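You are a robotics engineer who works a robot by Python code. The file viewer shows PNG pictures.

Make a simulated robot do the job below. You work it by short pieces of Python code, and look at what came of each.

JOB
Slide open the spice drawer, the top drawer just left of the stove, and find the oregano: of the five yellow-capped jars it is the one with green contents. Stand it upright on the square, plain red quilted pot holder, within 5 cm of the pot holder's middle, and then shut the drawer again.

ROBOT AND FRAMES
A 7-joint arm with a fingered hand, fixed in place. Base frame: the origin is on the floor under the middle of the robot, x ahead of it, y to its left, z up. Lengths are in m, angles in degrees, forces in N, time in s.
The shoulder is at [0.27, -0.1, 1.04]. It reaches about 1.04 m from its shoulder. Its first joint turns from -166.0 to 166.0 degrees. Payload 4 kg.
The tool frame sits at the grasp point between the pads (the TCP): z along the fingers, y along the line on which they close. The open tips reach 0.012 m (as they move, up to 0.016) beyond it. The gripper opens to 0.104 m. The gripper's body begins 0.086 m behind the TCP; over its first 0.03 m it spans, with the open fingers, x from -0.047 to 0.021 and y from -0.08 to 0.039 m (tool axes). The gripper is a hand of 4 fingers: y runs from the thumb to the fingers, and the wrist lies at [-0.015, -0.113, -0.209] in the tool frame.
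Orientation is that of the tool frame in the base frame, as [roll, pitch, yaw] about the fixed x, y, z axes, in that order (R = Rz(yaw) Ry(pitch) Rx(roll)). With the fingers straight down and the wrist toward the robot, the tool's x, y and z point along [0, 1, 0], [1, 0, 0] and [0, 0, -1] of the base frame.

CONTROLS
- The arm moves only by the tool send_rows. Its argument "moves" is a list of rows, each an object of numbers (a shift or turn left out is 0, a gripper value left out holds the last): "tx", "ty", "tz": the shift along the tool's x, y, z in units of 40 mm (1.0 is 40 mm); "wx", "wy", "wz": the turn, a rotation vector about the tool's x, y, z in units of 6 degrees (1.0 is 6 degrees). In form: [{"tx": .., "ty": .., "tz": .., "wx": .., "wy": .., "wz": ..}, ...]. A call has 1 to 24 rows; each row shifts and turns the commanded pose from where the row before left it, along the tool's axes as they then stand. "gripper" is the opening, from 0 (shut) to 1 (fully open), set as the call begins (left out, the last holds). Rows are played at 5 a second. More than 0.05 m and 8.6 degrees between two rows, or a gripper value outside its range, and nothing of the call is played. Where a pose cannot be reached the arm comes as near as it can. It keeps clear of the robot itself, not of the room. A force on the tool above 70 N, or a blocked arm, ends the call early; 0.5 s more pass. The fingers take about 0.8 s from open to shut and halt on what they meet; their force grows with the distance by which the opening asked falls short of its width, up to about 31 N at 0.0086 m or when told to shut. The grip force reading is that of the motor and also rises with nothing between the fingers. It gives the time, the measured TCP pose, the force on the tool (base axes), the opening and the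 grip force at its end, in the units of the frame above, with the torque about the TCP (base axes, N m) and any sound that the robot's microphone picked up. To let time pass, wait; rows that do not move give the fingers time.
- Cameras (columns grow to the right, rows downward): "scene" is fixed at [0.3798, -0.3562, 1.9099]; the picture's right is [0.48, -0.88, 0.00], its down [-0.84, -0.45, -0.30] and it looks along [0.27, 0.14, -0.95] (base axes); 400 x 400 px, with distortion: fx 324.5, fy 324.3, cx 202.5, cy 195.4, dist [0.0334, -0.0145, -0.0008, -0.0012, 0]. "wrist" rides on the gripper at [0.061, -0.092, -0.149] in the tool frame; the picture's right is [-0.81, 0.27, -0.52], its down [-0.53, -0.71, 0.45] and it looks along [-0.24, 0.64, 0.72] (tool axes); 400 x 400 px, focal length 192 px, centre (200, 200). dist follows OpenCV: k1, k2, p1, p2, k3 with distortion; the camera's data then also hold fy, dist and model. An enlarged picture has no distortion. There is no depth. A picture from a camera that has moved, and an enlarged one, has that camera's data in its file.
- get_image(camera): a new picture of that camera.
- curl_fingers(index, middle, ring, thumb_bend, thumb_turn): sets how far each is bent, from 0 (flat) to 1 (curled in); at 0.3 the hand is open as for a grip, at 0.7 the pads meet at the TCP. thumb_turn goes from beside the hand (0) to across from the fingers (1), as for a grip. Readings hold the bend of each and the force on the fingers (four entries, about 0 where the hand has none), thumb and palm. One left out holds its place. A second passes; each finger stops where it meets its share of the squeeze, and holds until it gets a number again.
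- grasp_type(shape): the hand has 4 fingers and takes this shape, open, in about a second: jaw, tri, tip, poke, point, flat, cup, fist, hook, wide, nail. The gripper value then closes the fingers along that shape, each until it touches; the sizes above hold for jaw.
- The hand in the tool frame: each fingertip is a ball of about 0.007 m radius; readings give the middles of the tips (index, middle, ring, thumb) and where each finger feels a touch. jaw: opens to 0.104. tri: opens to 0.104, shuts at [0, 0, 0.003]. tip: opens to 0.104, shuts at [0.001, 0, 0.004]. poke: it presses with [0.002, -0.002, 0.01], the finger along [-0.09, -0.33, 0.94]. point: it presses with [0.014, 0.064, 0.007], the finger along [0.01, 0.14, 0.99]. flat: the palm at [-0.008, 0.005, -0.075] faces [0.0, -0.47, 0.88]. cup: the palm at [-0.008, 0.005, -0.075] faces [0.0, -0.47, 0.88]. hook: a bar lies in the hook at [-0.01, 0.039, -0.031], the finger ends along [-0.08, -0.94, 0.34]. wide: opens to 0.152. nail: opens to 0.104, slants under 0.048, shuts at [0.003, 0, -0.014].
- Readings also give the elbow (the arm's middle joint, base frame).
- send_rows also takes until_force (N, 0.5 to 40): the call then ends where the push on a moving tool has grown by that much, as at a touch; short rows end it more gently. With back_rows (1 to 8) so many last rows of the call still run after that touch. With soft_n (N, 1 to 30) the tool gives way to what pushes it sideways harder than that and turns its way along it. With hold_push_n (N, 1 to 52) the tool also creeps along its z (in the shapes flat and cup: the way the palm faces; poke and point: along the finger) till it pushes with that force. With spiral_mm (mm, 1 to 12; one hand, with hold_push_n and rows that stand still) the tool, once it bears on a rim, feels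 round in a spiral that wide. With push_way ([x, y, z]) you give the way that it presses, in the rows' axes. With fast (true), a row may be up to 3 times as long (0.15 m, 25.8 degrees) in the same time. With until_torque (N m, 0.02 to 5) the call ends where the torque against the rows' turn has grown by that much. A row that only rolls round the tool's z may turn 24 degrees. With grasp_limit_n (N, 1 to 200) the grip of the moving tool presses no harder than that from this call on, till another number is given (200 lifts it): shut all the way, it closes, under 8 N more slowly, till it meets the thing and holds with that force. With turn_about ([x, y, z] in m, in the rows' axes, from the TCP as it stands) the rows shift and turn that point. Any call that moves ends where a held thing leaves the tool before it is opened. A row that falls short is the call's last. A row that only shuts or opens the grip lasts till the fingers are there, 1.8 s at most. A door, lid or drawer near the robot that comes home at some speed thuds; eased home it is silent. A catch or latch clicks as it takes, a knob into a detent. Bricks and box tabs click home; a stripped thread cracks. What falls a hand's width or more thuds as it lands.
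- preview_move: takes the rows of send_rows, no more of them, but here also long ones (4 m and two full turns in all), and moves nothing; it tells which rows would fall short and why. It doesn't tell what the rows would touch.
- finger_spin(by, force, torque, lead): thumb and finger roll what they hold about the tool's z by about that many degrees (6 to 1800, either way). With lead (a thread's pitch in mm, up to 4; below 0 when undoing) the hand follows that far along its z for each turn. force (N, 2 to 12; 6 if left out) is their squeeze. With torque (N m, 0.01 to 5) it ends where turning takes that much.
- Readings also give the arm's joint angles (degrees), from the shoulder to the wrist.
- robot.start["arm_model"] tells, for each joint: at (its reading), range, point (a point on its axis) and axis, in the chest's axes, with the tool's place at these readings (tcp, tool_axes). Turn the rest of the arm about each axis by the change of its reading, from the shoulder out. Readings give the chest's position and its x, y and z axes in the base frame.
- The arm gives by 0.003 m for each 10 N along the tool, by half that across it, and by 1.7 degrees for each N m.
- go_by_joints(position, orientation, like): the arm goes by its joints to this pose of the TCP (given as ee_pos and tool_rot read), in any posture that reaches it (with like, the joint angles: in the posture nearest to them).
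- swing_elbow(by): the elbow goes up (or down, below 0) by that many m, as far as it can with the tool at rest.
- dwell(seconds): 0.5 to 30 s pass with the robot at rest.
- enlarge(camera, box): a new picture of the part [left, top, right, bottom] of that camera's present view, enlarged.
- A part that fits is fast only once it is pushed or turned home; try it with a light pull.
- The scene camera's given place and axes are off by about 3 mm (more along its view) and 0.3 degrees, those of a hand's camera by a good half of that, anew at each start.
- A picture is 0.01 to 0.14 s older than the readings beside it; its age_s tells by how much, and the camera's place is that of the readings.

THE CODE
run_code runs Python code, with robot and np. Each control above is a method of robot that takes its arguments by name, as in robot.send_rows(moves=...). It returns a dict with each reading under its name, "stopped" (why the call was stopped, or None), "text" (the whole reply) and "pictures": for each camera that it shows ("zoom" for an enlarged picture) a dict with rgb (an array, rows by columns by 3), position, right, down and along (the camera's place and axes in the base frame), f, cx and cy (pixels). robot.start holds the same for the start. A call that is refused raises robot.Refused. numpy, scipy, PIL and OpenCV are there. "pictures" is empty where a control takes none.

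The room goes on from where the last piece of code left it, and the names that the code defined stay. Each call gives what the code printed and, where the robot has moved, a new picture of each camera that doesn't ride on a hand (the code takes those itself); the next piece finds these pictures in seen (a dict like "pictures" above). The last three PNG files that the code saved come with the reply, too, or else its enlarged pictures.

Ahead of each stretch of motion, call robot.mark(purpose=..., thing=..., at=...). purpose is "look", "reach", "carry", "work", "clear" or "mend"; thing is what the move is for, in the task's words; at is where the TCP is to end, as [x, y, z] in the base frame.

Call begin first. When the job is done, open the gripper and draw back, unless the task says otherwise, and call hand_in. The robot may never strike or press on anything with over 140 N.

Request:
begin()

```text
The code runs in /workdir/runs/start0.
time: 0.0
ee_pos: [0.4507, -0.2863, 1.1762]
tool_rot: [-180.0, -0.1, 90.0]
wrist_force: [0.4, 0.2, 0.1]
torque: [-0.02, 0.01, 0.02]
width: 0.1037
grasp_force: 0.0
shape: jaw
bend: [0.3, 0.3, 0.3, 0.3, 0.97]
finger forces: [0.1, 0.0, 0.1, 0.0, 0.1, 0.0]
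fingertips: [[0.0064, 0.0583, 0.0027], [-0.0115, 0.0585, 0.0033], [-0.0276, 0.0595, 0.0004], [-0.0004, -0.0592, 0.0016]]
joint angles: [4.1, -41.6, -33.9, 131.1, -0.7, 54.1, -36.7]
elbow: [0.0121, -0.1076, 1.3792]
chest position: [0.2709, -0.0012, 1.0395]
chest axes: [[1.0, -0.0002, -0.0011], [0.0002, 1.0, 0.0011], [0.0011, -0.0011, 1.0]]
at 0 s; pictures: scene
```

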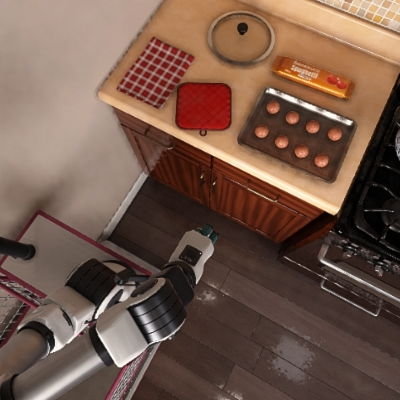

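```python
import numpy as np, cv2
from PIL import Image
print({k:v for k,v in robot.start.items() if k not in('pictures','text')})
p=robot.start['pictures']
for k,v in p.items(): print(k,{a:b for a,b in v.items() if a!='rgb'})
w=robot.get_image(camera='wrist'); print(w['text'])
wp=w['pictures']['wrist']; print({a:b for a,b in wp.items() if a!='rgb'})
Image.fromarray(wp['rgb']).resize((800,800),Image.LANCZOS).save('w0.png')
z=robot.enlarge(camera='scene',box=[90,60,360,330]); zz=z['pictures']['zoom']; print(zz['rgb'].shape,{a:b for a,b in zz.items() if a!='rgb'})
Image.fromarray(zz['rgb']).resize((1000,1000),Image.LANCZOS).save('z0.png')
z=robot.enlarge(camera='scene',box=[200,150,340,290]); zz2=z['pictures']['zoom']
Image.fromarray(zz2['rgb']).resize((800,800),Image.LANCZOS).save('z1.png')
```

```text
{'stopped': None, 'time': 0.0, 'ee_pos': [0.4507, -0.2863, 1.1762], 'tool_rot': [-180.0, -0.1, 90.0], 'wrist_force': [0.4, 0.2, 0.1], 'torque': [-0.02, 0.01, 0.02], 'width': 0.1037, 'grasp_force': 0.0, 'shape': 'jaw', 'bend': [0.3, 0.3, 0.3, 0.3, 0.97], 'finger forces': [0.1, 0.0, 0.1, 0.0, 0.1, 0.0], 'fingertips': [[0.0064, 0.0583, 0.0027], [-0.0115, 0.0585, 0.0033], [-0.0276, 0.0595, 0.0004], [-0.0004, -0.0592, 0.0016]], 'joint angles': [4.1, -41.6, -33.9, 131.1, -0.7, 54.1, -36.7], 'elbow': [0.0121, -0.1076, 1.3792], 'chest position': [0.2709, -0.0012, 1.0395], 'chest axes': [[1.0, -0.0002, -0.0011], [0.0002, 1.0, 0.0011], [0.0011, -0.0011, 1.0]], 'arm_model': {'at': [4.14, -41.58, -33.9, 131.11, -0.65, 54.12, -36.69], 'range': [[-164.0, 164.0], [-84.0, 118.0], [-147.0, 147.0], [2.0, 147.0], [-164.0, 164.0], [-115.0, 115.0], [-172.0, 172.0]], 'point': [[-0.0009, -0.099, -0.1429], [-0.0011, -0.0989, 0.0011], [-0.0854, -0.0927, 0.0961], [-0.2589, -0.1023, 0.34], [-0.1589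, -0.1749, 0.3681], [0.064, -0.2988, 0.3488], [0.1062, -0.2989, 0.293]], 'axis': [[0.0011, -0.0011, -1.0], [0.0722, 0.9974, -0.001], [-0.6628, 0.0487, 0.7472], [0.4757, 0.7981, 0.3698], [0.8715, -0.4845, -0.0753], [0.477, 0.8021, 0.3593], [0.6029, -0.0012, -0.7978]], 'slides': [False, False, False, False, False, False, False], 'tcp': [0.1777, -0.2841, 0.1397], 'tool_axes': [[0.0004, 1.0, -0.0012], [1.0, -0.0004, 0.0014], [0.0014, -0.0012, -1.0]]}}
scene {'position': array([ 0.3798, -0.3562,  1.9099]), 'right': array([ 0.4767, -0.879 ,  0.    ]), 'down': array([-0.8378, -0.4544, -0.3027]), 'along': array([ 0.266 ,  0.1443, -0.9531]), 'f': 324.5, 'cx': 202.5, 'cy': 195.4, 'fy': 324.3, 'dist': array([ 0.0334, -0.0145, -0.0008, -0.0012,  0.    ]), 'model': 'radial', 'age_s': 0.052}
wrist {'position': array([ 0.3589, -0.2266,  1.326 ]), 'right': array([ 0.2757, -0.8104,  0.517 ]), 'down': array([-0.7135, -0.533 , -0.4547]), 'along': array([ 0.6441, -0.2435, -0.7252]), 'f': 192.3, 'cx': 200.0, 'cy': 200.0, 'age_s': 0.04}
taken
{'position': array([ 0.3589, -0.2266,  1.326 ]), 'right': array([ 0.2757, -0.8104,  0.517 ]), 'down': array([-0.7135, -0.533 , -0.4547]), 'along': array([ 0.6441, -0.2435, -0.7252]), 'f': 192.3, 'cx': 200.0, 'cy': 200.0, 'age_s': 0.04}
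(400, 400, 3) {'position': array([ 0.3798, -0.3562,  1.9099]), 'right': array([ 0.4767, -0.879 ,  0.    ]), 'down': array([-0.8378, -0.4544, -0.3027]), 'along': array([ 0.266 ,  0.1443, -0.9531]), 'f': 483.1, 'cx': 166.6, 'cy': 200.3, 'age_s': 0.052}
at 0 s; pictures: w0.png, z0.png, z1.png
```

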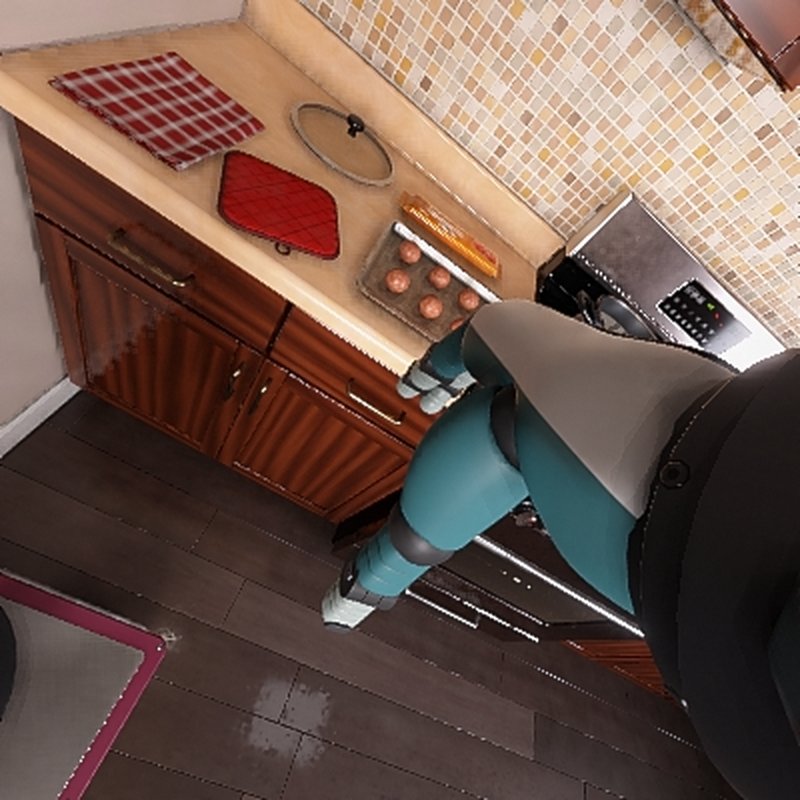

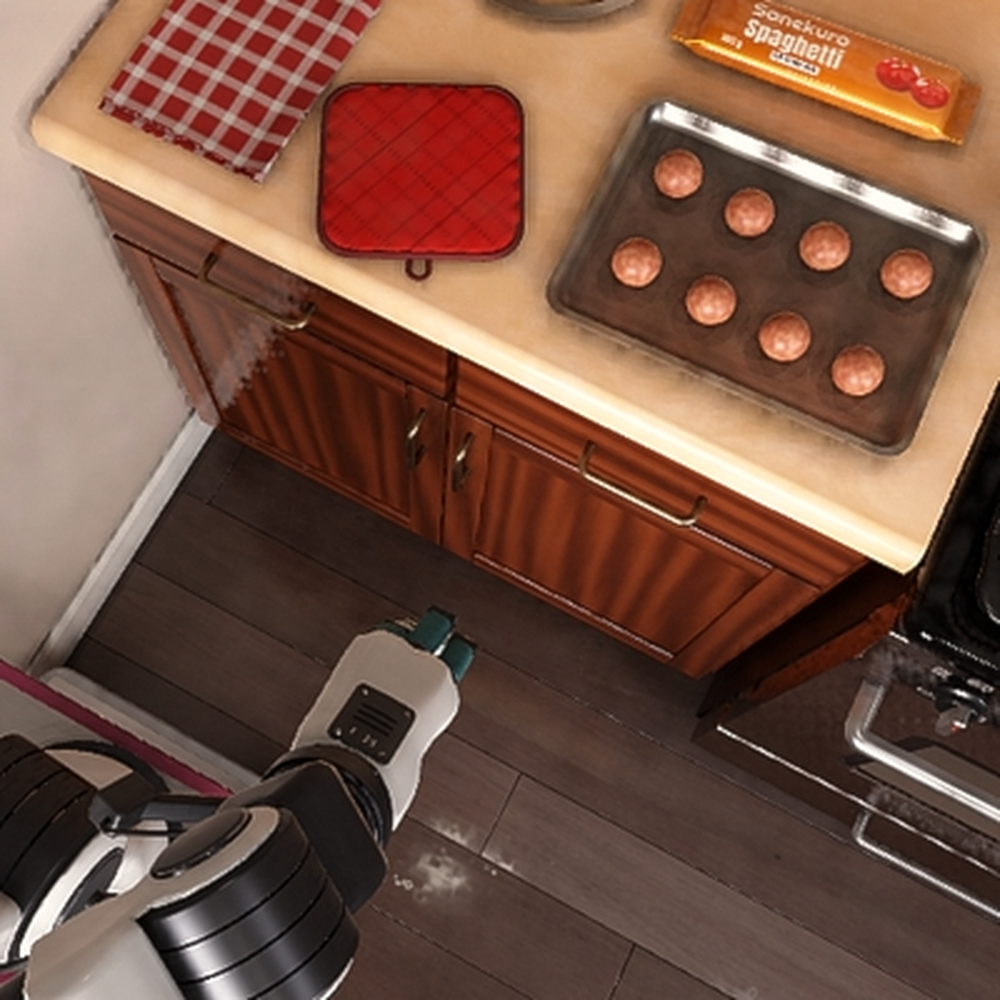

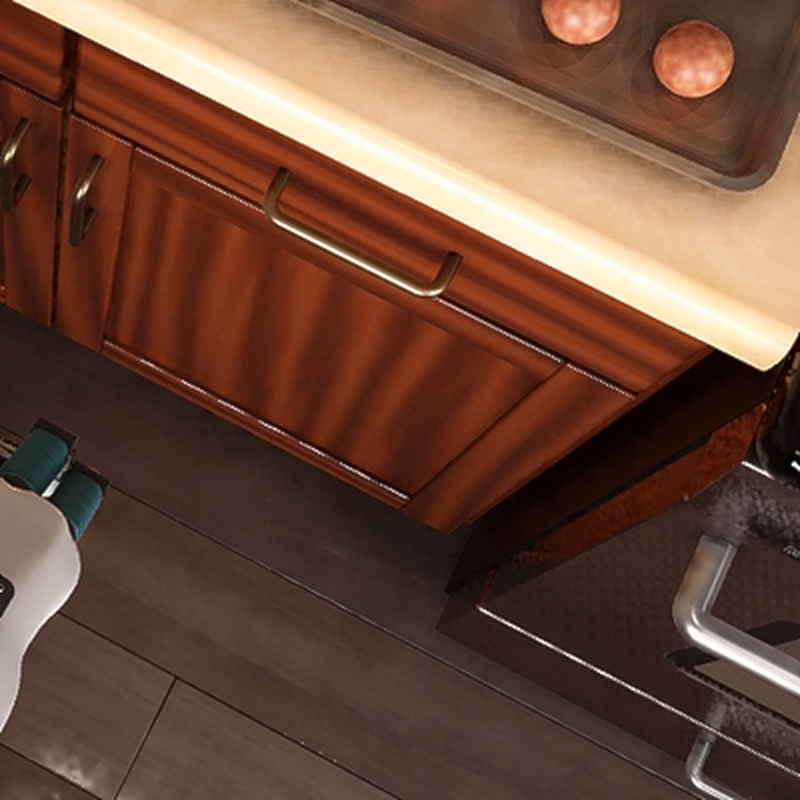

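```python
def Z(cam,box,name,size=900):
    r=robot.enlarge(camera=cam,box=box)['pictures']['zoom']
    Image.fromarray(r['rgb']).resize((size,size),Image.LANCZOS).save(name)
    r=dict(r); r['s']=size/r['rgb'].shape[1]
    return r
def ray(c,u,v):
    s=c.get('s',1)
    u=(u+0.5)/s-0.5 if s!=1 else u; v=(v+0.5)/s-0.5 if s!=1 else v
    x=(u-c['cx'])/c['f']; y=(v-c['cy'])/c.get('fy',c['f'])
    if 'dist' in c:
        q=cv2.undistortPoints(np.array([[[x,y]]]),np.eye(3),c['dist'])[0,0]; x,y=q
    d=c['along']+x*c['right']+y*c['down']
    return np.array(c['position']),d/np.linalg.norm(d)
def tri(*rays):
    A=np.zeros((3,3));b=np.zeros(3)
    for o,d in rays:
        M=np.eye(3)-np.outer(d,d);A+=M;b+=M@o
    p=np.linalg.solve(A,b)
    return p,[round(float(np.linalg.norm(np.cross(p-o,d))),4) for o,d in rays]
def onz(r,z):
    o,d=r; return o+d*(z-o[2])/d[2]
def onx(r,x):
    o,d=r; return o+d*(x-o[0])/d[0]
def proj(c,p):
    q=np.array(p)-c['position']; z=q@c['along']; s=c.get('s',1)
    return ((c['cx']+c['f']*(q@c['right'])/z+.5)*s-.5,(c['cy']+c.get('fy',c['f'])*(q@c['down'])/z+.5)*s-.5)
a1=Z('wrist',[150,160,220,230],'a1.png')
a2=Z('scene',[230,160,300,230],'a2.png')
a3=Z('wrist',[90,60,200,170],'a3.png')
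```

```text
at 0 s; pictures: a1.png, a2.png, a3.png
```

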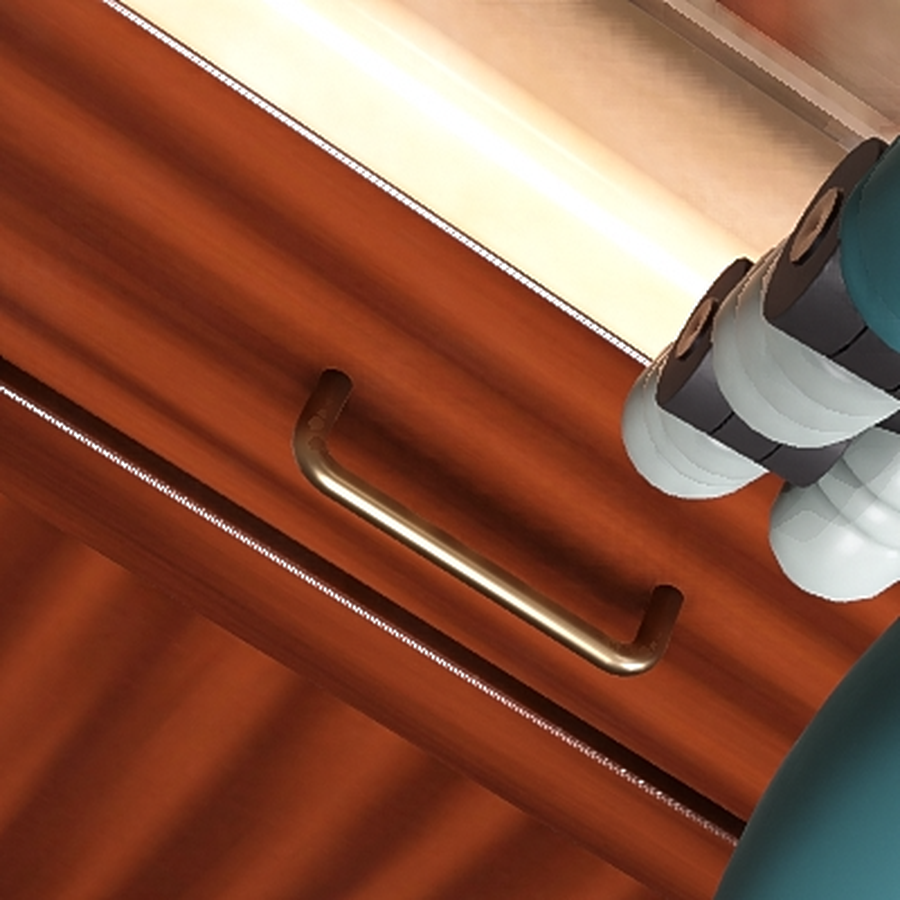

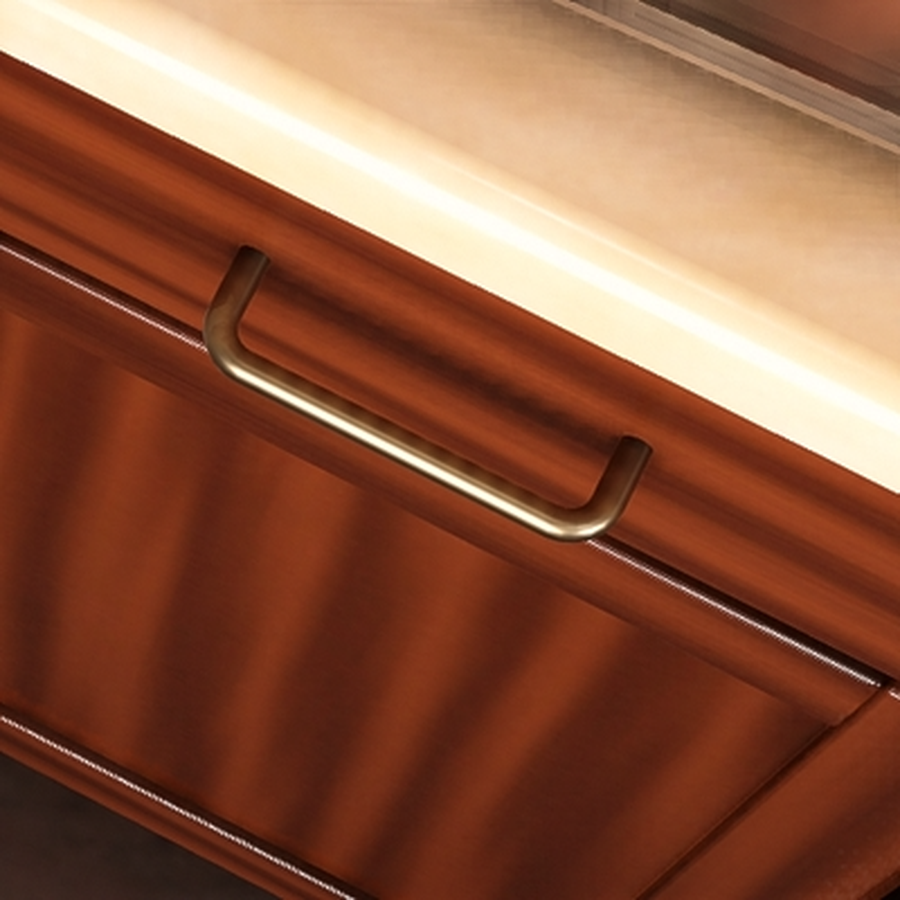

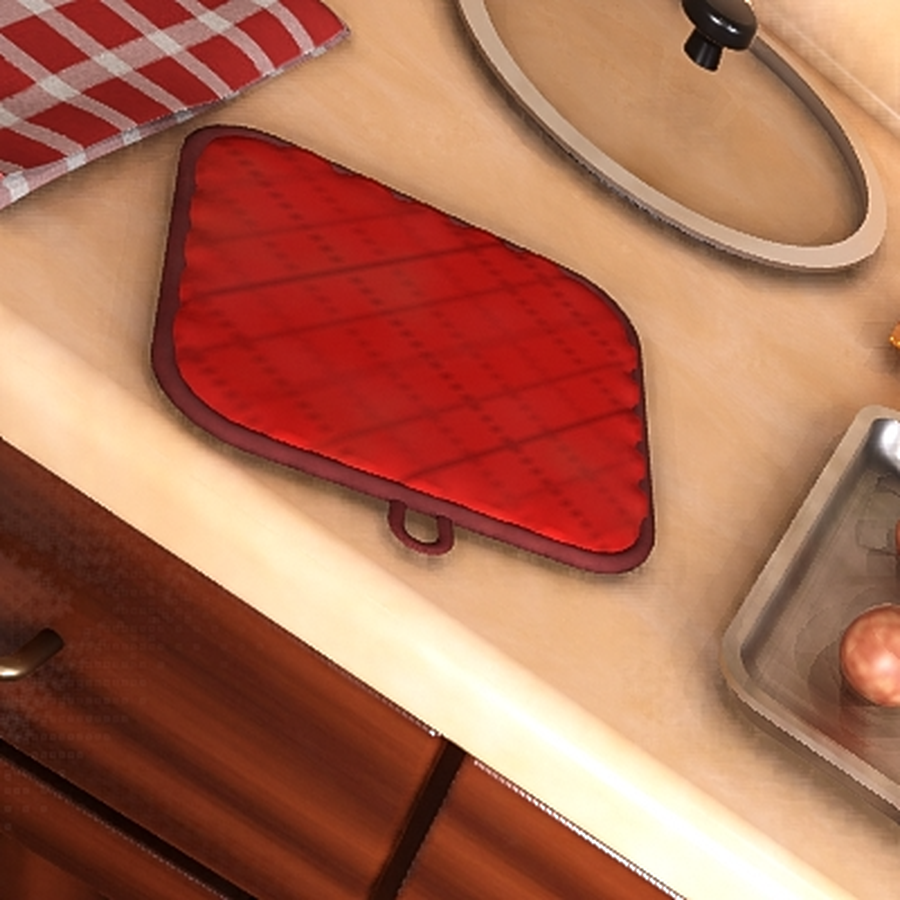

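```python
print('L foot',tri(ray(a1,337,378),ray(a2,254,254)))
print('R foot',tri(ray(a1,668,594),ray(a2,637,444)))
print('L corner',tri(ray(a1,298,462),ray(a2,207,352)))
print('R corner',tri(ray(a1,636,672),ray(a2,588,538)))
a4=Z('scene',[165,70,245,150],'a4.png')
a5=Z('wrist',[110,130,180,200],'a5.png')
a6=Z('scene',[180,130,250,200],'a6.png')
```

```text
L foot (array([ 0.83906826, -0.30970177,  0.76164552]), [0.0009, 0.0009])
R foot (array([ 0.83931482, -0.43253857,  0.76110293]), [0.0008, 0.0008])
L corner (array([ 0.80571403, -0.311099  ,  0.75990612]), [0.0011, 0.0011])
R corner (array([ 0.80704844, -0.4318753 ,  0.76031143]), [0.0007, 0.0007])
at 0 s; pictures: a4.png, a5.png, a6.png
```

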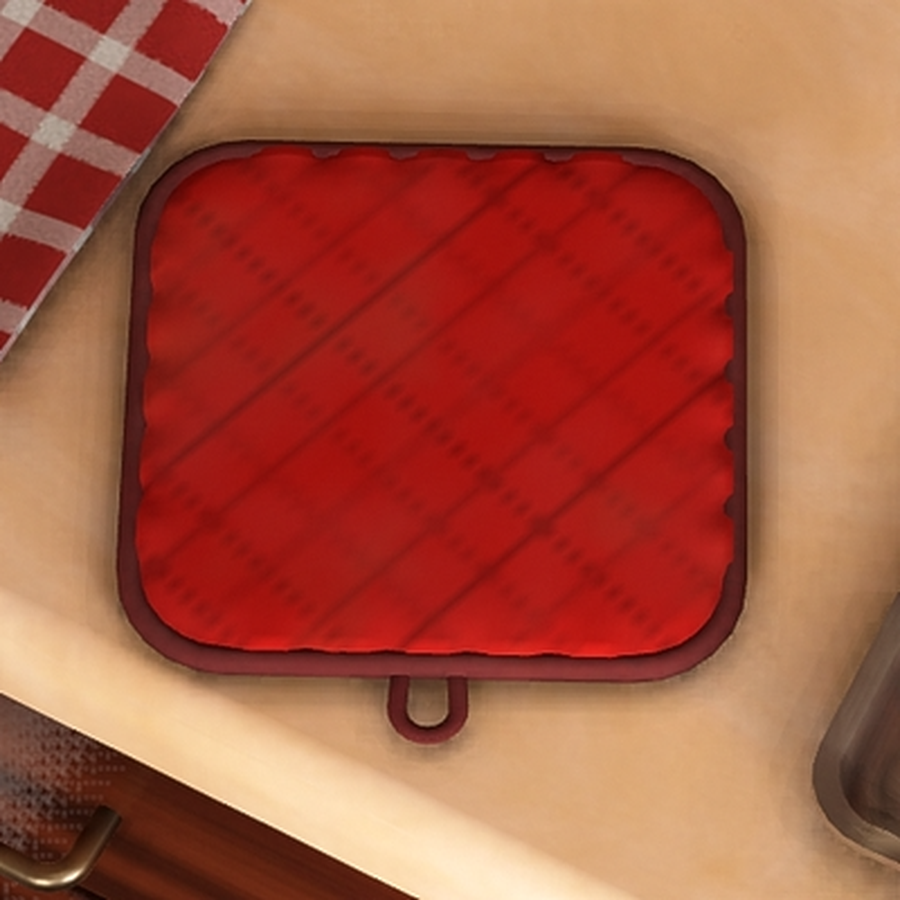

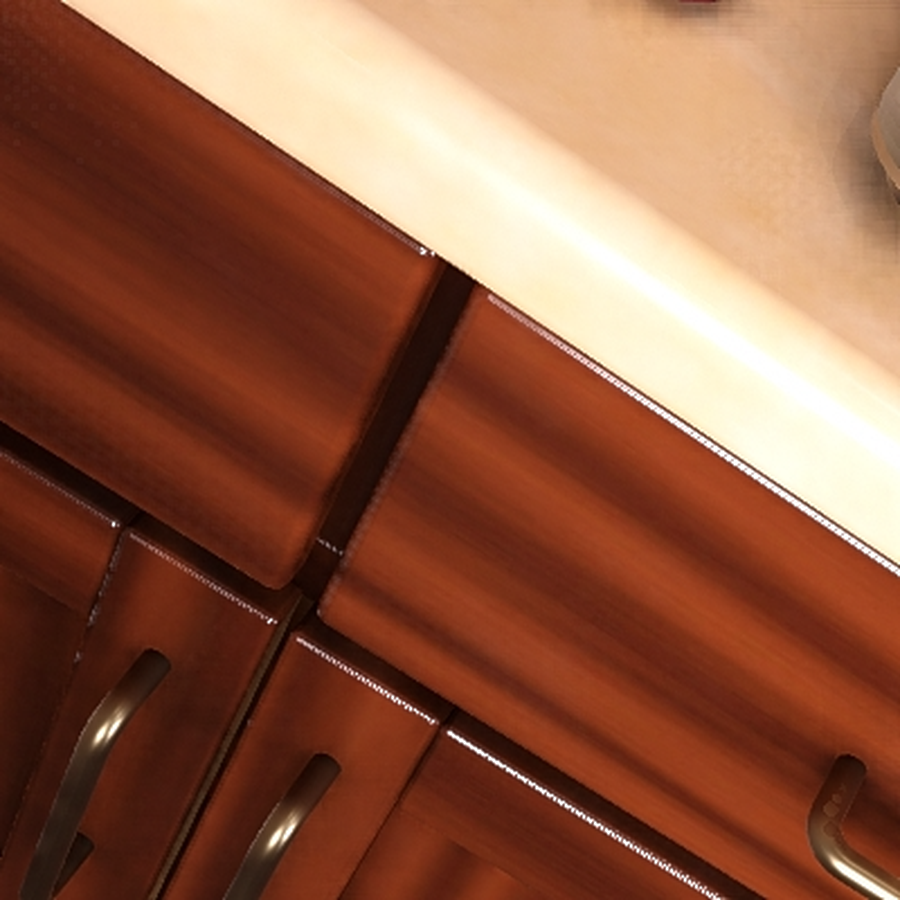

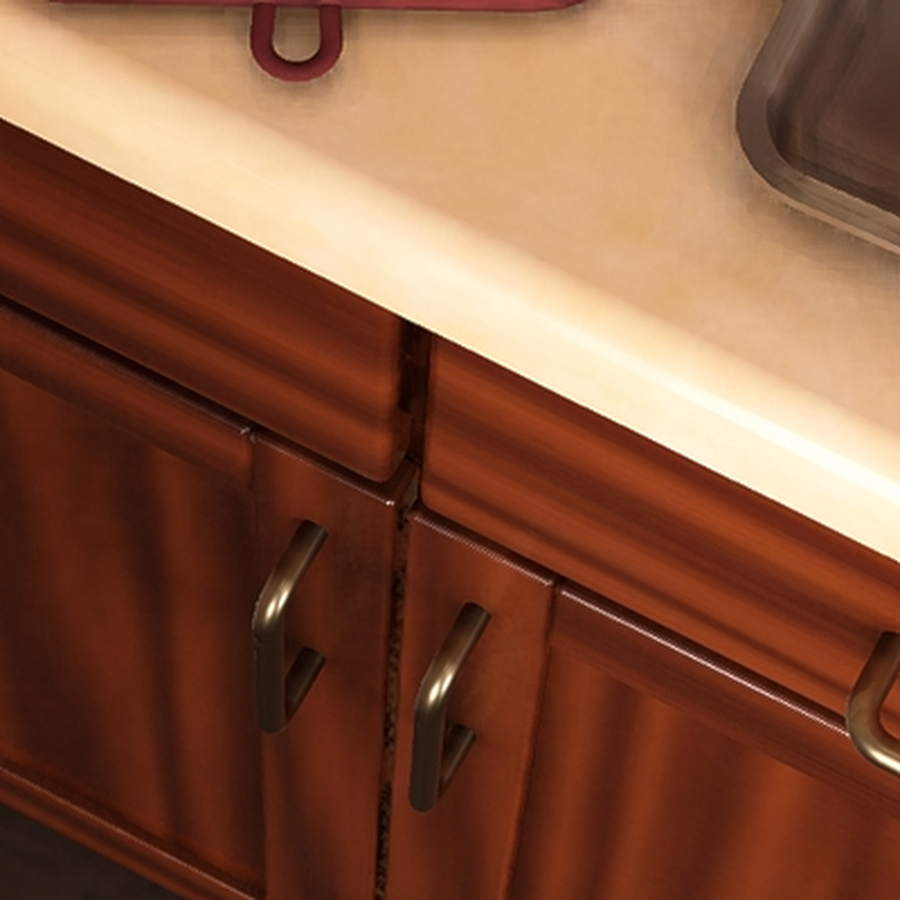

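```python
print('loop',tri(ray(a3,424,548),ray(a4,427,735)))
print('quilt',tri(ray(a3,513,444),ray(a4,541,526)))
print('drawer LL',tri(ray(a5,320,615),ray(a6,423,502)))
print('door gap',tri(ray(a5,445,728),ray(a6,556,587)))
print('drawer top L',onx(ray(a5,485,293),0.839))
for z in (0.87,0.88,0.89): print('holder mid',onz(ray(a4,437,405),z))
print([onz(ray(a4,*p),0.88).round(3) for p in [(437,142),(437,678),(126,405),(747,405)]])
# counter edge: lower silhouette
for c,pts in ((a6,[(0,118),(430,334),(899,558)]),(a2,[(0,52),(899,493)]),(a5,[(62,0),(440,258),(899,565)])):
    for z in (0.84,0.85,0.86): print(z,[onz(ray(c,*p),z).round(3) for p in pts])
zz['s']=2.5; zz2['s']=2
print('drawer right',onx(ray(zz2,640,395),0.839),onx(ray(zz2,710,350),0.839))
print('counter right corner',onz(ray(zz2,765,370),0.85))
print('stove handle',[onz(ray(zz2,685,610),z) for z in (0.7,0.75,0.8)])
```

```text
loop (array([ 0.85001466, -0.10435659,  0.90766778]), [0.0015, 0.0015])
quilt (array([ 0.92766363, -0.10210855,  0.91314012]), [0.0012, 0.0012])
drawer LL (array([ 0.84241455, -0.15457476,  0.67905504]), [0.0014, 0.0014])
door gap (array([ 0.84206861, -0.20348817,  0.66446341]), [0.0018, 0.0018])
drawer top L [ 0.839      -0.15698488  0.8396254 ]
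holder mid [ 0.97496606 -0.03891948  0.87      ]
holder mid [ 0.96924276 -0.04197055  0.88      ]
holder mid [ 0.96351946 -0.04502162  0.89      ]
[array([1.057, 0.006, 0.88 ]), array([ 0.882, -0.089,  0.88 ]), array([0.921, 0.046, 0.88 ]), array([ 1.017, -0.13 ,  0.88 ])]
0.84 [array([ 0.829, -0.019,  0.84 ]), array([ 0.828, -0.158,  0.84 ]), array([ 0.83 , -0.302,  0.84 ])]
0.85 [array([ 0.825, -0.022,  0.85 ]), array([ 0.824, -0.16 ,  0.85 ]), array([ 0.826, -0.303,  0.85 ])]
0.86 [array([ 0.82 , -0.025,  0.86 ]), array([ 0.819, -0.161,  0.86 ]), array([ 0.821, -0.303,  0.86 ])]
0.84 [array([ 0.828, -0.224,  0.84 ]), array([ 0.829, -0.494,  0.84 ])]
0.85 [array([ 0.824, -0.225,  0.85 ]), array([ 0.825, -0.493,  0.85 ])]
0.86 [array([ 0.82 , -0.226,  0.86 ]), array([ 0.821, -0.492,  0.86 ])]
0.84 [array([ 0.841, -0.036,  0.84 ]), array([ 0.84 , -0.143,  0.84 ]), array([ 0.841, -0.285,  0.84 ])]
0.85 [array([ 0.831, -0.04 ,  0.85 ]), array([ 0.83 , -0.145,  0.85 ]), array([ 0.831, -0.284,  0.85 ])]
0.86 [array([ 0.821, -0.044,  0.86 ]), array([ 0.82 , -0.146,  0.86 ]), array([ 0.821, -0.283,  0.86 ])]
drawer right [ 0.839      -0.58801559  0.68431911] [ 0.839      -0.59120536  0.80893088]
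counter right corner [ 0.82595044 -0.61545474  0.85      ]
stove handle [array([ 0.71499537, -0.6656747 ,  0.7       ]), array([ 0.70114317, -0.65288543,  0.75      ]), array([ 0.68729098, -0.64009616,  0.8       ])]
at 0 s; pictures: none, as the robot has not moved
```

```python
from scipy.spatial.transform import Rotation as Ro, Slerp
from scipy.interpolate import CubicSpline, PchipInterpolator
np.set_printoptions(precision=4,suppress=True)
def Rof(r): return Ro.from_euler('xyz',r['tool_rot'],degrees=True).as_matrix()
def Rp(a,yaw=0,roll=0):
    a=np.radians(a); R=np.array([[0,1,0],[np.sin(a),0,np.cos(a)],[np.cos(a),0,-np.sin(a)]]).T
    return Ro.from_euler('z',yaw,degrees=True).as_matrix()@R@Ro.from_euler('z',roll,degrees=True).as_matrix()
def torows(poses):
    rows=[]
    for (p0,R0),(p1,R1) in zip(poses[:-1],poses[1:]):
        t=R0.T@(p1-p0)/0.04; w=Ro.from_matrix(R0.T@R1).as_rotvec(degrees=True)/6
        rows.append(dict(zip(['tx','ty','tz','wx','wy','wz'],[round(float(x),5) for x in np.r_[t,w]])))
    return rows
def path(way,n=None,vmax=0.042,wmax=7.5,ramp=0.25):
    P=np.array([w[0] for w in way],float); Rs=Ro.from_matrix([w[1] for w in way])
    d=[max(np.linalg.norm(P[i+1]-P[i])/vmax,np.degrees((Rs[i].inv()*Rs[i+1]).magnitude())/wmax,1e-3) for i in range(len(P)-1)]
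    s=np.r_[0,np.cumsum(d)]
    f=PchipInterpolator(s,P); sl=Slerp(s,Rs)
    if n is None: n=max(2,int(np.ceil(s[-1]/(1-ramp))))
    t=(np.arange(n)+.5)/n; v=np.minimum(1,np.minimum(t,1-t)/ramp) if ramp>0 else np.ones(n)
    u=np.clip(np.r_[0,np.cumsum(v)]/v.sum()*s[-1],0,s[-1])
    return [(f(x),sl(x).as_matrix()) for x in u]
def stat(rows):
    a=np.array([[r[k] for k in ['tx','ty','tz','wx','wy','wz']] for r in rows])
    return len(rows),np.linalg.norm(a[:,:3],axis=1).max()*.04,np.linalg.norm(a[:,3:],axis=1).max()*6
def cur(r): return np.array(r['ee_pos']),Rof(r)
def show(r):
    print({k:r[k] for k in ['stopped','time','ee_pos','tool_rot','wrist_force','torque','width','grasp_force','finger forces','joint angles','elbow'] if k in r})
AM=robot.start['arm_model']; CH=np.array(robot.start['chest position']); CA=np.array(robot.start['chest axes']).T
def fk(q):
    T=np.eye(4); pts=[]
    for i in range(7):
        ax=np.array(AM['axis'][i]);pt=np.array(AM['point'][i]); ax=ax/np.linalg.norm(ax)
        pts.append((T@np.r_[pt,1])[:3])
        R=Ro.from_rotvec(ax*np.radians(q[i]-AM['at'][i])).as_matrix(); M=np.eye(4);M[:3,:3]=R;M[:3,3]=pt-R@pt; T=T@M
    p=(T@np.r_[AM['tcp'],1])[:3]; R=T[:3,:3]@np.array(AM['tool_axes']).T
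    return CH+CA@p,CA@R,[CH+CA@x for x in pts]
last=robot.start
print(fk(last['joint angles']))
for a in (20,30):
    way=[cur(last),(np.array([0.745,-0.366,0.78]),Rp(a)),(np.array([0.81,-0.366,0.76]),Rp(a)),(np.array([0.6,-0.366,0.76]),Rp(a)),(np.array([0.5,-0.366,0.76]),Rp(a)),(np.array([0.42,-0.366,0.76]),Rp(a))]
    for k in (3,5,6):
        pv=robot.preview_move(moves=torows(way[:k])); print(a,k,pv['text'])
print(pv.keys())
sc=robot.start['pictures']['scene']
print('cart corner',[tri(ray(wp,83,320),ray(sc,160,275))])
```

```text
(array([ 0.4488, -0.2856,  1.1788]), array([[-0.0001,  1.    ,  0.0006],
       [ 1.    ,  0.0001, -0.0012],
       [-0.0012,  0.0006, -1.    ]]), [array([ 0.2698, -0.1   ,  0.8965]), array([ 0.2698, -0.1001,  1.0405]), array([ 0.1855, -0.094 ,  1.1356]), array([ 0.0122, -0.104 ,  1.3796]), array([ 0.1123, -0.1766,  1.4075]), array([ 0.3352, -0.3004,  1.388 ]), array([ 0.3774, -0.3004,  1.3322])])
20 3 would fall short: row 1, 2 (row 1: joint 4 at its end (1 is at the shoulder); short by 0.368 m and 52.0 degrees; another posture of the arm reaches the last pose)
fingertips at the last pose, as now bent (base frame): [[0.831, -0.36, 0.816], [0.832, -0.377, 0.816], [0.829, -0.394, 0.818], [0.79, -0.366, 0.706]]
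20 5 would fall short: row 1, 2, 3, 4 (row 1: joint 4 at its end (1 is at the shoulder); short by 0.368 m and 52.0 degrees; another posture of the arm reaches the last pose)
fingertips at the last pose, as now bent (base frame): [[0.521, -0.36, 0.816], [0.522, -0.377, 0.816], [0.519, -0.394, 0.818], [0.48, -0.366, 0.706]]
20 6 would fall short: row 1, 2, 3, 4, 5 (row 1: joint 4 at its end (1 is at the shoulder); short by 0.368 m and 52.0 degrees; another posture of the arm reaches the last pose)
fingertips at the last pose, as now bent (base frame): [[0.441, -0.36, 0.816], [0.442, -0.377, 0.816], [0.438, -0.394, 0.818], [0.4, -0.366, 0.706]]
30 3 would fall short: row 1, 2 (row 1: joint 4 at its end (1 is at the shoulder); short by 0.35 m and 42.0 degrees; another posture of the arm reaches the last pose)
fingertips at the last pose, as now bent (base frame): [[0.84, -0.36, 0.811], [0.841, -0.377, 0.811], [0.838, -0.394, 0.813], [0.781, -0.366, 0.71]]
30 5 would fall short: row 1, 2, 3, 4 (row 1: joint 4 at its end (1 is at the shoulder); short by 0.35 m and 42.0 degrees; another posture of the arm reaches the last pose)
fingertips at the last pose, as now bent (base frame): [[0.53, -0.36, 0.811], [0.531, -0.377, 0.811], [0.528, -0.394, 0.813], [0.471, -0.366, 0.71]]
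30 6 would fall short: row 1, 2, 3, 4, 5 (row 1: joint 4 at its end (1 is at the shoulder); short by 0.35 m and 42.0 degrees; another posture of the arm reaches the last pose)
fingertips at the last pose, as now bent (base frame): [[0.45, -0.36, 0.811], [0.451, -0.377, 0.811], [0.448, -0.394, 0.813], [0.391, -0.366, 0.71]]
dict_keys(['stopped', 'text', 'would fall short', 'fingertips at the last pose, as now bent (base frame)', 'pictures'])
cart corner [(array([ 0.3715, -0.2401,  1.0968]), [0.0072, 0.0072])]
at 0 s; pictures: scene
```

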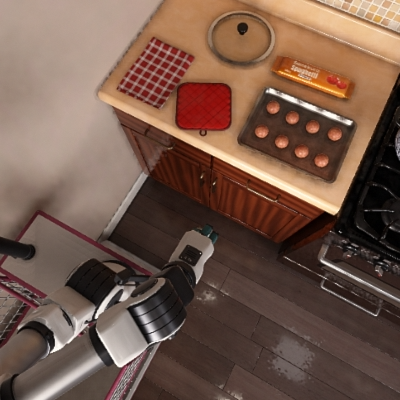

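```python
from scipy.optimize import least_squares
LO,HI=np.array(AM['range']).T
def ik(p,R,q0,wreg=0.002):
    q0=np.array(q0,float)
    def f(q):
        a,b,_=fk(q); return np.r_[(a-p)*100,Ro.from_matrix(R.T@b).as_rotvec()*30,(q-q0)*wreg]
    s=least_squares(f,np.clip(q0,LO+.1,HI-.1),bounds=(LO,HI)); return s.x,np.linalg.norm(s.fun[:6])
WR=np.array([-0.015,-0.113,-0.209]); SH=np.array([0.27,-0.1,1.04])
def sim(poses,q,every=3):
    for i,(p,R) in enumerate(poses):
        q,e=ik(p,R,q)
        if i%every==0 or i==len(poses)-1:
            pts=fk(q)[2]; print(i,p.round(3),q.round(0),round(e,2),'elb',pts[3].round(2),'wr',pts[5].round(2),round(np.linalg.norm(p+R@WR-SH),3))
    return q
for a in (30,40):
    G=np.array([0.81,-0.366,0.76])
    way=[cur(last),(np.array([0.63,-0.34,1.03]),Rp(75)),(np.array([0.72,-0.366,0.86]),Rp(a+12)),(G-0.06*Rp(a)[:,2],Rp(a))]
    ps=path(way); print(stat(torows(ps)))
    ext=[(G,Rp(a))]+[(G-[d,0,0],Rp(a)) for d in (0.1,0.2,0.3,0.35,0.4)]
    q=sim(ps,last['joint angles']); sim(ext,q,1)
    print(robot.preview_move(moves=torows(ps+ext))['text'])
```

```text
(17, np.float64(0.04103262227642782), np.float64(6.80964))
0 [ 0.451 -0.286  1.176] [  4. -41. -34. 131.  -1.  54. -37.] 0.0 elb [ 0.01 -0.11  1.38] wr [ 0.34 -0.3   1.39] 0.405
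3 [ 0.488 -0.298  1.155] [ -1. -37. -39. 133.   1.  45. -39.] 0.0 elb [ 0.04 -0.13  1.4 ] wr [ 0.37 -0.31  1.36] 0.395
6 [ 0.578 -0.324  1.087] [-25. -31. -61. 137.   7.  21. -47.] 0.0 elb [ 0.1  -0.22  1.41] wr [ 0.43 -0.34  1.27] 0.371
9 [ 0.65  -0.347  1.   ] [-57. -43. -91. 141.   1.  -6. -54.] 0.0 elb [ 0.15 -0.36  1.35] wr [ 0.47 -0.36  1.15] 0.348
12 [ 0.704 -0.365  0.892] [ -68.  -79. -109.  139.  -23.  -27.  -67.] 0.0 elb [ 0.15 -0.5   1.11] wr [ 0.48 -0.38  0.97] 0.356
15 [ 0.749 -0.366  0.807] [ -84.  -84. -132.  127.  -65.  -52.  -37.] 0.0 elb [ 0.25 -0.53  1.06] wr [ 0.51 -0.38  0.82] 0.429
17 [ 0.758 -0.366  0.79 ] [ -88.  -84. -136.  124.  -68.  -60.  -33.] 0.0 elb [ 0.29 -0.53  1.06] wr [ 0.52 -0.38  0.8 ] 0.448
0 [ 0.81  -0.366  0.76 ] [-100.  -84. -141.  116.  -64.  -66.  -29.] 0.0 elb [ 0.37 -0.51  1.05] wr [ 0.57 -0.38  0.77] 0.495
1 [ 0.71  -0.366  0.76 ] [ -90.  -82. -147.  125.  -73.  -70.  -30.] 0.0 elb [ 0.29 -0.52  1.07] wr [ 0.47 -0.38  0.77] 0.441
2 [ 0.61  -0.366  0.76 ] [ -71.  -84. -147.  132.  -89.  -60.  -29.] 0.44 elb [ 0.15 -0.51  1.05] wr [ 0.37 -0.38  0.77] 0.405
3 [ 0.51  -0.366  0.76 ] [ -51.  -84. -147.  134. -110.  -51.  -17.] 1.05 elb [ 0.02 -0.44  1.05] wr [ 0.27 -0.39  0.78] 0.392
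4 [ 0.46  -0.366  0.76 ] [ -41.  -84. -147.  134. -122.  -49.   -8.] 0.91 elb [-0.04 -0.39  1.05] wr [ 0.22 -0.39  0.78] 0.395
5 [ 0.41  -0.366  0.76 ] [ -32.  -84. -147.  132. -135.  -50.    2.] 0.49 elb [-0.08 -0.34  1.05] wr [ 0.17 -0.38  0.77] 0.404
would fall short: row 20, 21, 22, 23 (row 20: joint 2, 3 at its end (1 is at the shoulder); short by 0.013 m and 0.0 degrees; another posture of the arm reaches the last pose)
fingertips at the last pose, as now bent (base frame): [[0.44, -0.36, 0.811], [0.441, -0.377, 0.811], [0.438, -0.394, 0.813], [0.381, -0.366, 0.71]]
(17, np.float64(0.04072464499636553), np.float64(5.19492))
0 [ 0.451 -0.286  1.176] [  4. -41. -34. 131.  -1.  54. -37.] 0.0 elb [ 0.01 -0.11  1.38] wr [ 0.34 -0.3   1.39] 0.405
3 [ 0.488 -0.298  1.155] [ -1. -38. -39. 133.   1.  45. -39.] 0.0 elb [ 0.04 -0.13  1.4 ] wr [ 0.37 -0.31  1.36] 0.395
6 [ 0.577 -0.324  1.088] [-24. -31. -60. 137.   7.  22. -47.] 0.0 elb [ 0.1  -0.21  1.41] wr [ 0.43 -0.34  1.27] 0.371
9 [ 0.649 -0.346  1.002] [-57. -40. -91. 140.   2.  -4. -53.] 0.0 elb [ 0.15 -0.35  1.36] wr [ 0.47 -0.36  1.16] 0.353
12 [ 0.701 -0.364  0.894] [ -71.  -68. -109.  139.  -14.  -26.  -64.] 0.0 elb [ 0.18 -0.49  1.19] wr [ 0.49 -0.38  1.01] 0.358
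15 [ 0.753 -0.366  0.813] [ -80.  -84. -123.  130.  -48.  -38.  -50.] 0.0 elb [ 0.23 -0.52  1.06] wr [ 0.52 -0.38  0.87] 0.413
17 [ 0.764 -0.366  0.799] [ -84.  -84. -127.  127.  -55.  -44.  -43.] 0.0 elb [ 0.25 -0.53  1.06] wr [ 0.53 -0.38  0.85] 0.43
0 [ 0.81  -0.366  0.76 ] [ -94.  -84. -133.  119.  -56.  -50.  -38.] 0.0 elb [ 0.33 -0.52  1.06] wr [ 0.58 -0.38  0.81] 0.477
1 [ 0.71  -0.366  0.76 ] [ -83.  -82. -138.  129.  -65.  -52.  -37.] 0.0 elb [ 0.25 -0.52  1.07] wr [ 0.48 -0.38  0.81] 0.419
2 [ 0.61  -0.366  0.76 ] [ -73.  -78. -146.  135.  -78.  -54.  -32.] 0.0 elb [ 0.17 -0.51  1.09] wr [ 0.38 -0.38  0.81] 0.38
3 [ 0.51  -0.366  0.76 ] [ -53.  -79. -147.  138. -100.  -45.  -23.] 0.0 elb [ 0.03 -0.45  1.09] wr [ 0.28 -0.38  0.81] 0.365
4 [ 0.46  -0.366  0.76 ] [ -43.  -79. -147.  138. -114.  -43.  -13.] 0.0 elb [-0.02 -0.4   1.09] wr [ 0.23 -0.38  0.81] 0.367
5 [ 0.41  -0.366  0.76 ] [ -34.  -78. -147.  136. -128.  -43.   -1.] 0.0 elb [-0.07 -0.36  1.1 ] wr [ 0.18 -0.38  0.81] 0.376
every row is in reach
fingertips at the last pose, as now bent (base frame): [[0.448, -0.36, 0.805], [0.449, -0.377, 0.805], [0.446, -0.394, 0.807], [0.372, -0.366, 0.716]]
at 0 s; pictures: scene
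```

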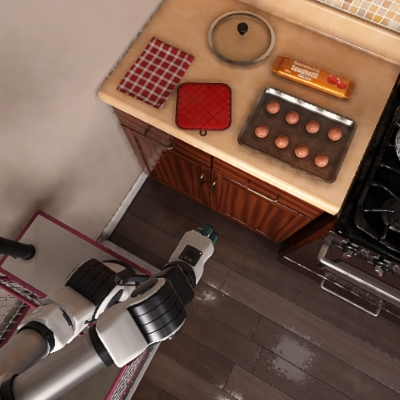

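```python
a=40
pre=G-0.06*Rp(a)[:,2]
qB,e=ik(pre,Rp(a),[75,70,40,127,-45,-50,-43],wreg=0.01); print(qB,e)
q0=np.array(last['joint angles'])
for t in np.linspace(0,1,9):
    p,R,pts=fk(q0+(qB-q0)*t); print(p.round(3),R[:,2].round(2),pts[3].round(2),pts[5].round(2))
for nm,q in (('A',[-43,-79,-147,138,-114,-43,-13]),('B',[130,79,33,138,-114,-43,-13])):
    way=[(np.array([0.46,-0.366,0.76]),Rp(40)),(np.array([0.44,-0.366,0.9]),Rp(55)),(np.array([0.65,-0.366,0.92]),Rp(85)),(np.array([0.65,-0.366,0.77]),Rp(85)),(np.array([0.68,-0.3,1.05]),Rp(85)),(np.array([0.95,-0.05,1.0]),Rp(85))]
    print(nm); sim(path(way),q,4)
```

```text
[ 86.8998  73.8401  42.4397 127.148  -56.0821 -56.4692 -32.2405] 0.007832306270910113
[ 0.449 -0.286  1.179] [ 0. -0. -1.] [ 0.01 -0.1   1.38] [ 0.34 -0.3   1.39]
[ 0.504 -0.342  1.158] [-0.13 -0.27 -0.95] [ 0.11 -0.08  1.43] [ 0.42 -0.29  1.37]
[ 0.557 -0.396  1.114] [-0.22 -0.46 -0.86] [ 0.21 -0.09  1.46] [ 0.49 -0.3   1.32]
[ 0.606 -0.439  1.04 ] [-0.22 -0.55 -0.8 ] [ 0.31 -0.13  1.46] [ 0.55 -0.33  1.25]
[ 0.644 -0.458  0.942] [-0.15 -0.55 -0.82] [ 0.38 -0.21  1.44] [ 0.57 -0.37  1.15]
[ 0.674 -0.445  0.844] [-0.01 -0.45 -0.9 ] [ 0.42 -0.3   1.39] [ 0.57 -0.39  1.05]
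[ 0.704 -0.407  0.776] [ 0.2  -0.26 -0.94] [ 0.42 -0.39  1.31] [ 0.56 -0.4   0.96]
[ 0.738 -0.37   0.759] [ 0.48 -0.08 -0.88] [ 0.38 -0.47  1.23] [ 0.54 -0.39  0.89]
[ 0.764 -0.366  0.799] [ 0.77 -0.   -0.64] [ 0.32 -0.51  1.13] [ 0.53 -0.38  0.85]
A
0 [ 0.46  -0.366  0.76 ] [ -43.  -79. -147.  138. -114.  -43.  -13.] 0.0 elb [-0.02 -0.4   1.09] wr [ 0.23 -0.38  0.81] 0.367
4 [ 0.448 -0.366  0.809] [ -41.  -69. -143.  143. -111.  -41.   -9.] 0.0 elb [-0.02 -0.39  1.16] wr [ 0.22 -0.38  0.87] 0.331
8 [ 0.44  -0.366  0.901] [ -43.  -41. -137.  147. -108.  -47.   10.] 1.72 elb [ 0.07 -0.33  1.34] wr [ 0.23 -0.4   1.01] 0.286
12 [ 0.627 -0.366  0.919] [ -79.  -27. -126.  140.  -69.  -18.   17.] 0.0 elb [ 0.26 -0.32  1.41] wr [ 0.48 -0.38  1.1 ] 0.354
16 [ 0.65  -0.366  0.782] [-103.  -44. -147.  135.  -33.  -22.  -23.] 0.0 elb [ 0.36 -0.41  1.32] wr [ 0.52 -0.38  0.98] 0.38
20 [ 0.658 -0.346  0.906] [ -84.  -32. -121.  137.  -32.   -6.  -16.] 0.0 elb [ 0.28 -0.34  1.39] wr [ 0.53 -0.36  1.1 ] 0.372
24 [ 0.684 -0.293  1.05 ] [-61. -25. -83. 131. -22.  15. -10.] 0.0 elb [ 0.22 -0.27  1.43] wr [ 0.55 -0.31  1.25] 0.409
28 [ 0.775 -0.201  1.044] [-100.  -14. -109.  125.  -21.    9.    4.] 0.0 elb [ 0.33 -0.21  1.45] wr [ 0.64 -0.22  1.24] 0.441
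32 [ 0.891 -0.101  1.02 ] [-151.  -22. -147.  111.  -53.   13.   46.] 0.0 elb [ 0.45 -0.17  1.42] wr [ 0.76 -0.12  1.22] 0.521
36 [ 0.948 -0.052  1.001] [-159.  -30. -147.  101.  -64.   19.   58.] 0.0 elb [ 0.5  -0.17  1.39] wr [ 0.82 -0.07  1.2 ] 0.57
37 [ 0.95 -0.05  1.  ] [-159.  -31. -147.  101.  -65.   19.   58.] 0.0 elb [ 0.51 -0.17  1.39] wr [ 0.82 -0.07  1.2 ] 0.573
B
0 [ 0.46  -0.366  0.76 ] [ 135.   78.   32.  137. -112.  -45.  -14.] 0.0 elb [-0.02 -0.41  1.1 ] wr [ 0.23 -0.38  0.81] 0.367
4 [ 0.448 -0.366  0.809] [ 137.   68.   35.  143. -109.  -43.  -10.] 0.0 elb [-0.01 -0.39  1.17] wr [ 0.22 -0.38  0.87] 0.331
8 [ 0.44  -0.366  0.901] [ 137.   41.   43.  147. -108.  -46.   10.] 1.7 elb [ 0.07 -0.33  1.34] wr [ 0.23 -0.4   1.01] 0.286
12 [ 0.627 -0.366  0.919] [100.  27.  53. 140. -70. -18.  18.] 0.0 elb [ 0.26 -0.31  1.41] wr [ 0.48 -0.38  1.1 ] 0.354
16 [ 0.65  -0.366  0.782] [ 70.  41.  25. 135. -42. -26. -11.] 0.0 elb [ 0.39 -0.38  1.34] wr [ 0.52 -0.38  0.98] 0.38
20 [ 0.658 -0.346  0.906] [ 92.  29.  55. 137. -51.  -8.   5.] 0.0 elb [ 0.29 -0.33  1.4 ] wr [ 0.53 -0.36  1.1 ] 0.372
24 [ 0.684 -0.293  1.05 ] [  82.    0.   46.  131. -118.  -26.   92.] 0.0 elb [ 0.3  -0.12  1.46] wr [ 0.55 -0.31  1.25] 0.409
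28 [ 0.775 -0.201  1.044] [  55.    7.   40.  125. -143.  -11.  129.] 0.0 elb [ 0.34 -0.15  1.46] wr [ 0.64 -0.22  1.24] 0.441
32 [ 0.891 -0.101  1.02 ] [  -1.   19.   -3.  111. -164.   -8.  163.] 0.0 elb [ 0.45 -0.1   1.43] wr [ 0.76 -0.12  1.22] 0.521
36 [ 0.948 -0.052  1.001] [ -13.   27.  -12.  101. -164.  -10.  169.] 0.0 elb [ 0.5  -0.06  1.4 ] wr [ 0.82 -0.07  1.2 ] 0.57
37 [ 0.95 -0.05  1.  ] [ -13.   28.  -12.  101. -164.  -10.  170.] 0.0 elb [ 0.5  -0.06  1.4 ] wr [ 0.82 -0.07  1.2 ] 0.573
at 0 s; pictures: none, as the robot has not moved
```

```python
a=40
G=np.array([0.810,-0.366,0.758])
pre=G-0.06*Rp(a)[:,2]
way=[cur(last),(np.array([0.63,-0.34,1.03]),Rp(75)),(np.array([0.72,-0.366,0.86]),Rp(a+12)),(pre,Rp(a))]
rows=torows(path(way,n=19)); print(stat(rows))
robot.mark(purpose='reach',thing='spice drawer handle',at=G.tolist())
last=robot.send_rows(moves=rows,gripper=0.34); show(last); print(last['fingertips'])
w=robot.get_image(camera='wrist')['pictures']['wrist']; Image.fromarray(w['rgb']).resize((800,800),Image.LANCZOS).save('w1.png')
b1=Z('wrist',[110,130,270,290],'b1.png')
for p in ([0.839,-0.3097,0.7616],[0.839,-0.4325,0.7611],[0.8057,-0.311,0.76],[0.807,-0.432,0.76]): print(proj(b1,p))
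```

```text
(19, np.float64(0.03664128544906688), np.float64(4.63716))
{'stopped': None, 'time': 4.8, 'ee_pos': [0.7621, -0.3654, 0.7987], 'tool_rot': [130.2, 0.1, 89.9], 'wrist_force': [-0.4, -0.1, 0.6], 'torque': [0.03, 0.04, 0.01], 'width': 0.0348, 'grasp_force': 0.2, 'finger forces': [0.0, 0.1, 0.0, 0.1, 0.1, 0.0], 'joint angles': [-83.7, -83.0, -127.4, 128.1, -54.0, -44.7, -43.7], 'elbow': [0.2553, -0.5255, 1.0698]}
[[0.0057, 0.0252, 0.004], [-0.0112, 0.025, 0.0041], [-0.027, 0.0257, -0.0007], [0.0, -0.0254, 0.0031]]
(np.float64(128.76349217464636), np.float64(518.9193605194079))
(np.float64(564.9176123832356), np.float64(768.3283325898603))
(np.float64(109.64868405335514), np.float64(567.9065273331131))
(np.float64(599.463581419578), np.float64(836.0123086270652))
at 5 s; pictures: scene, w1.png, b1.png
```

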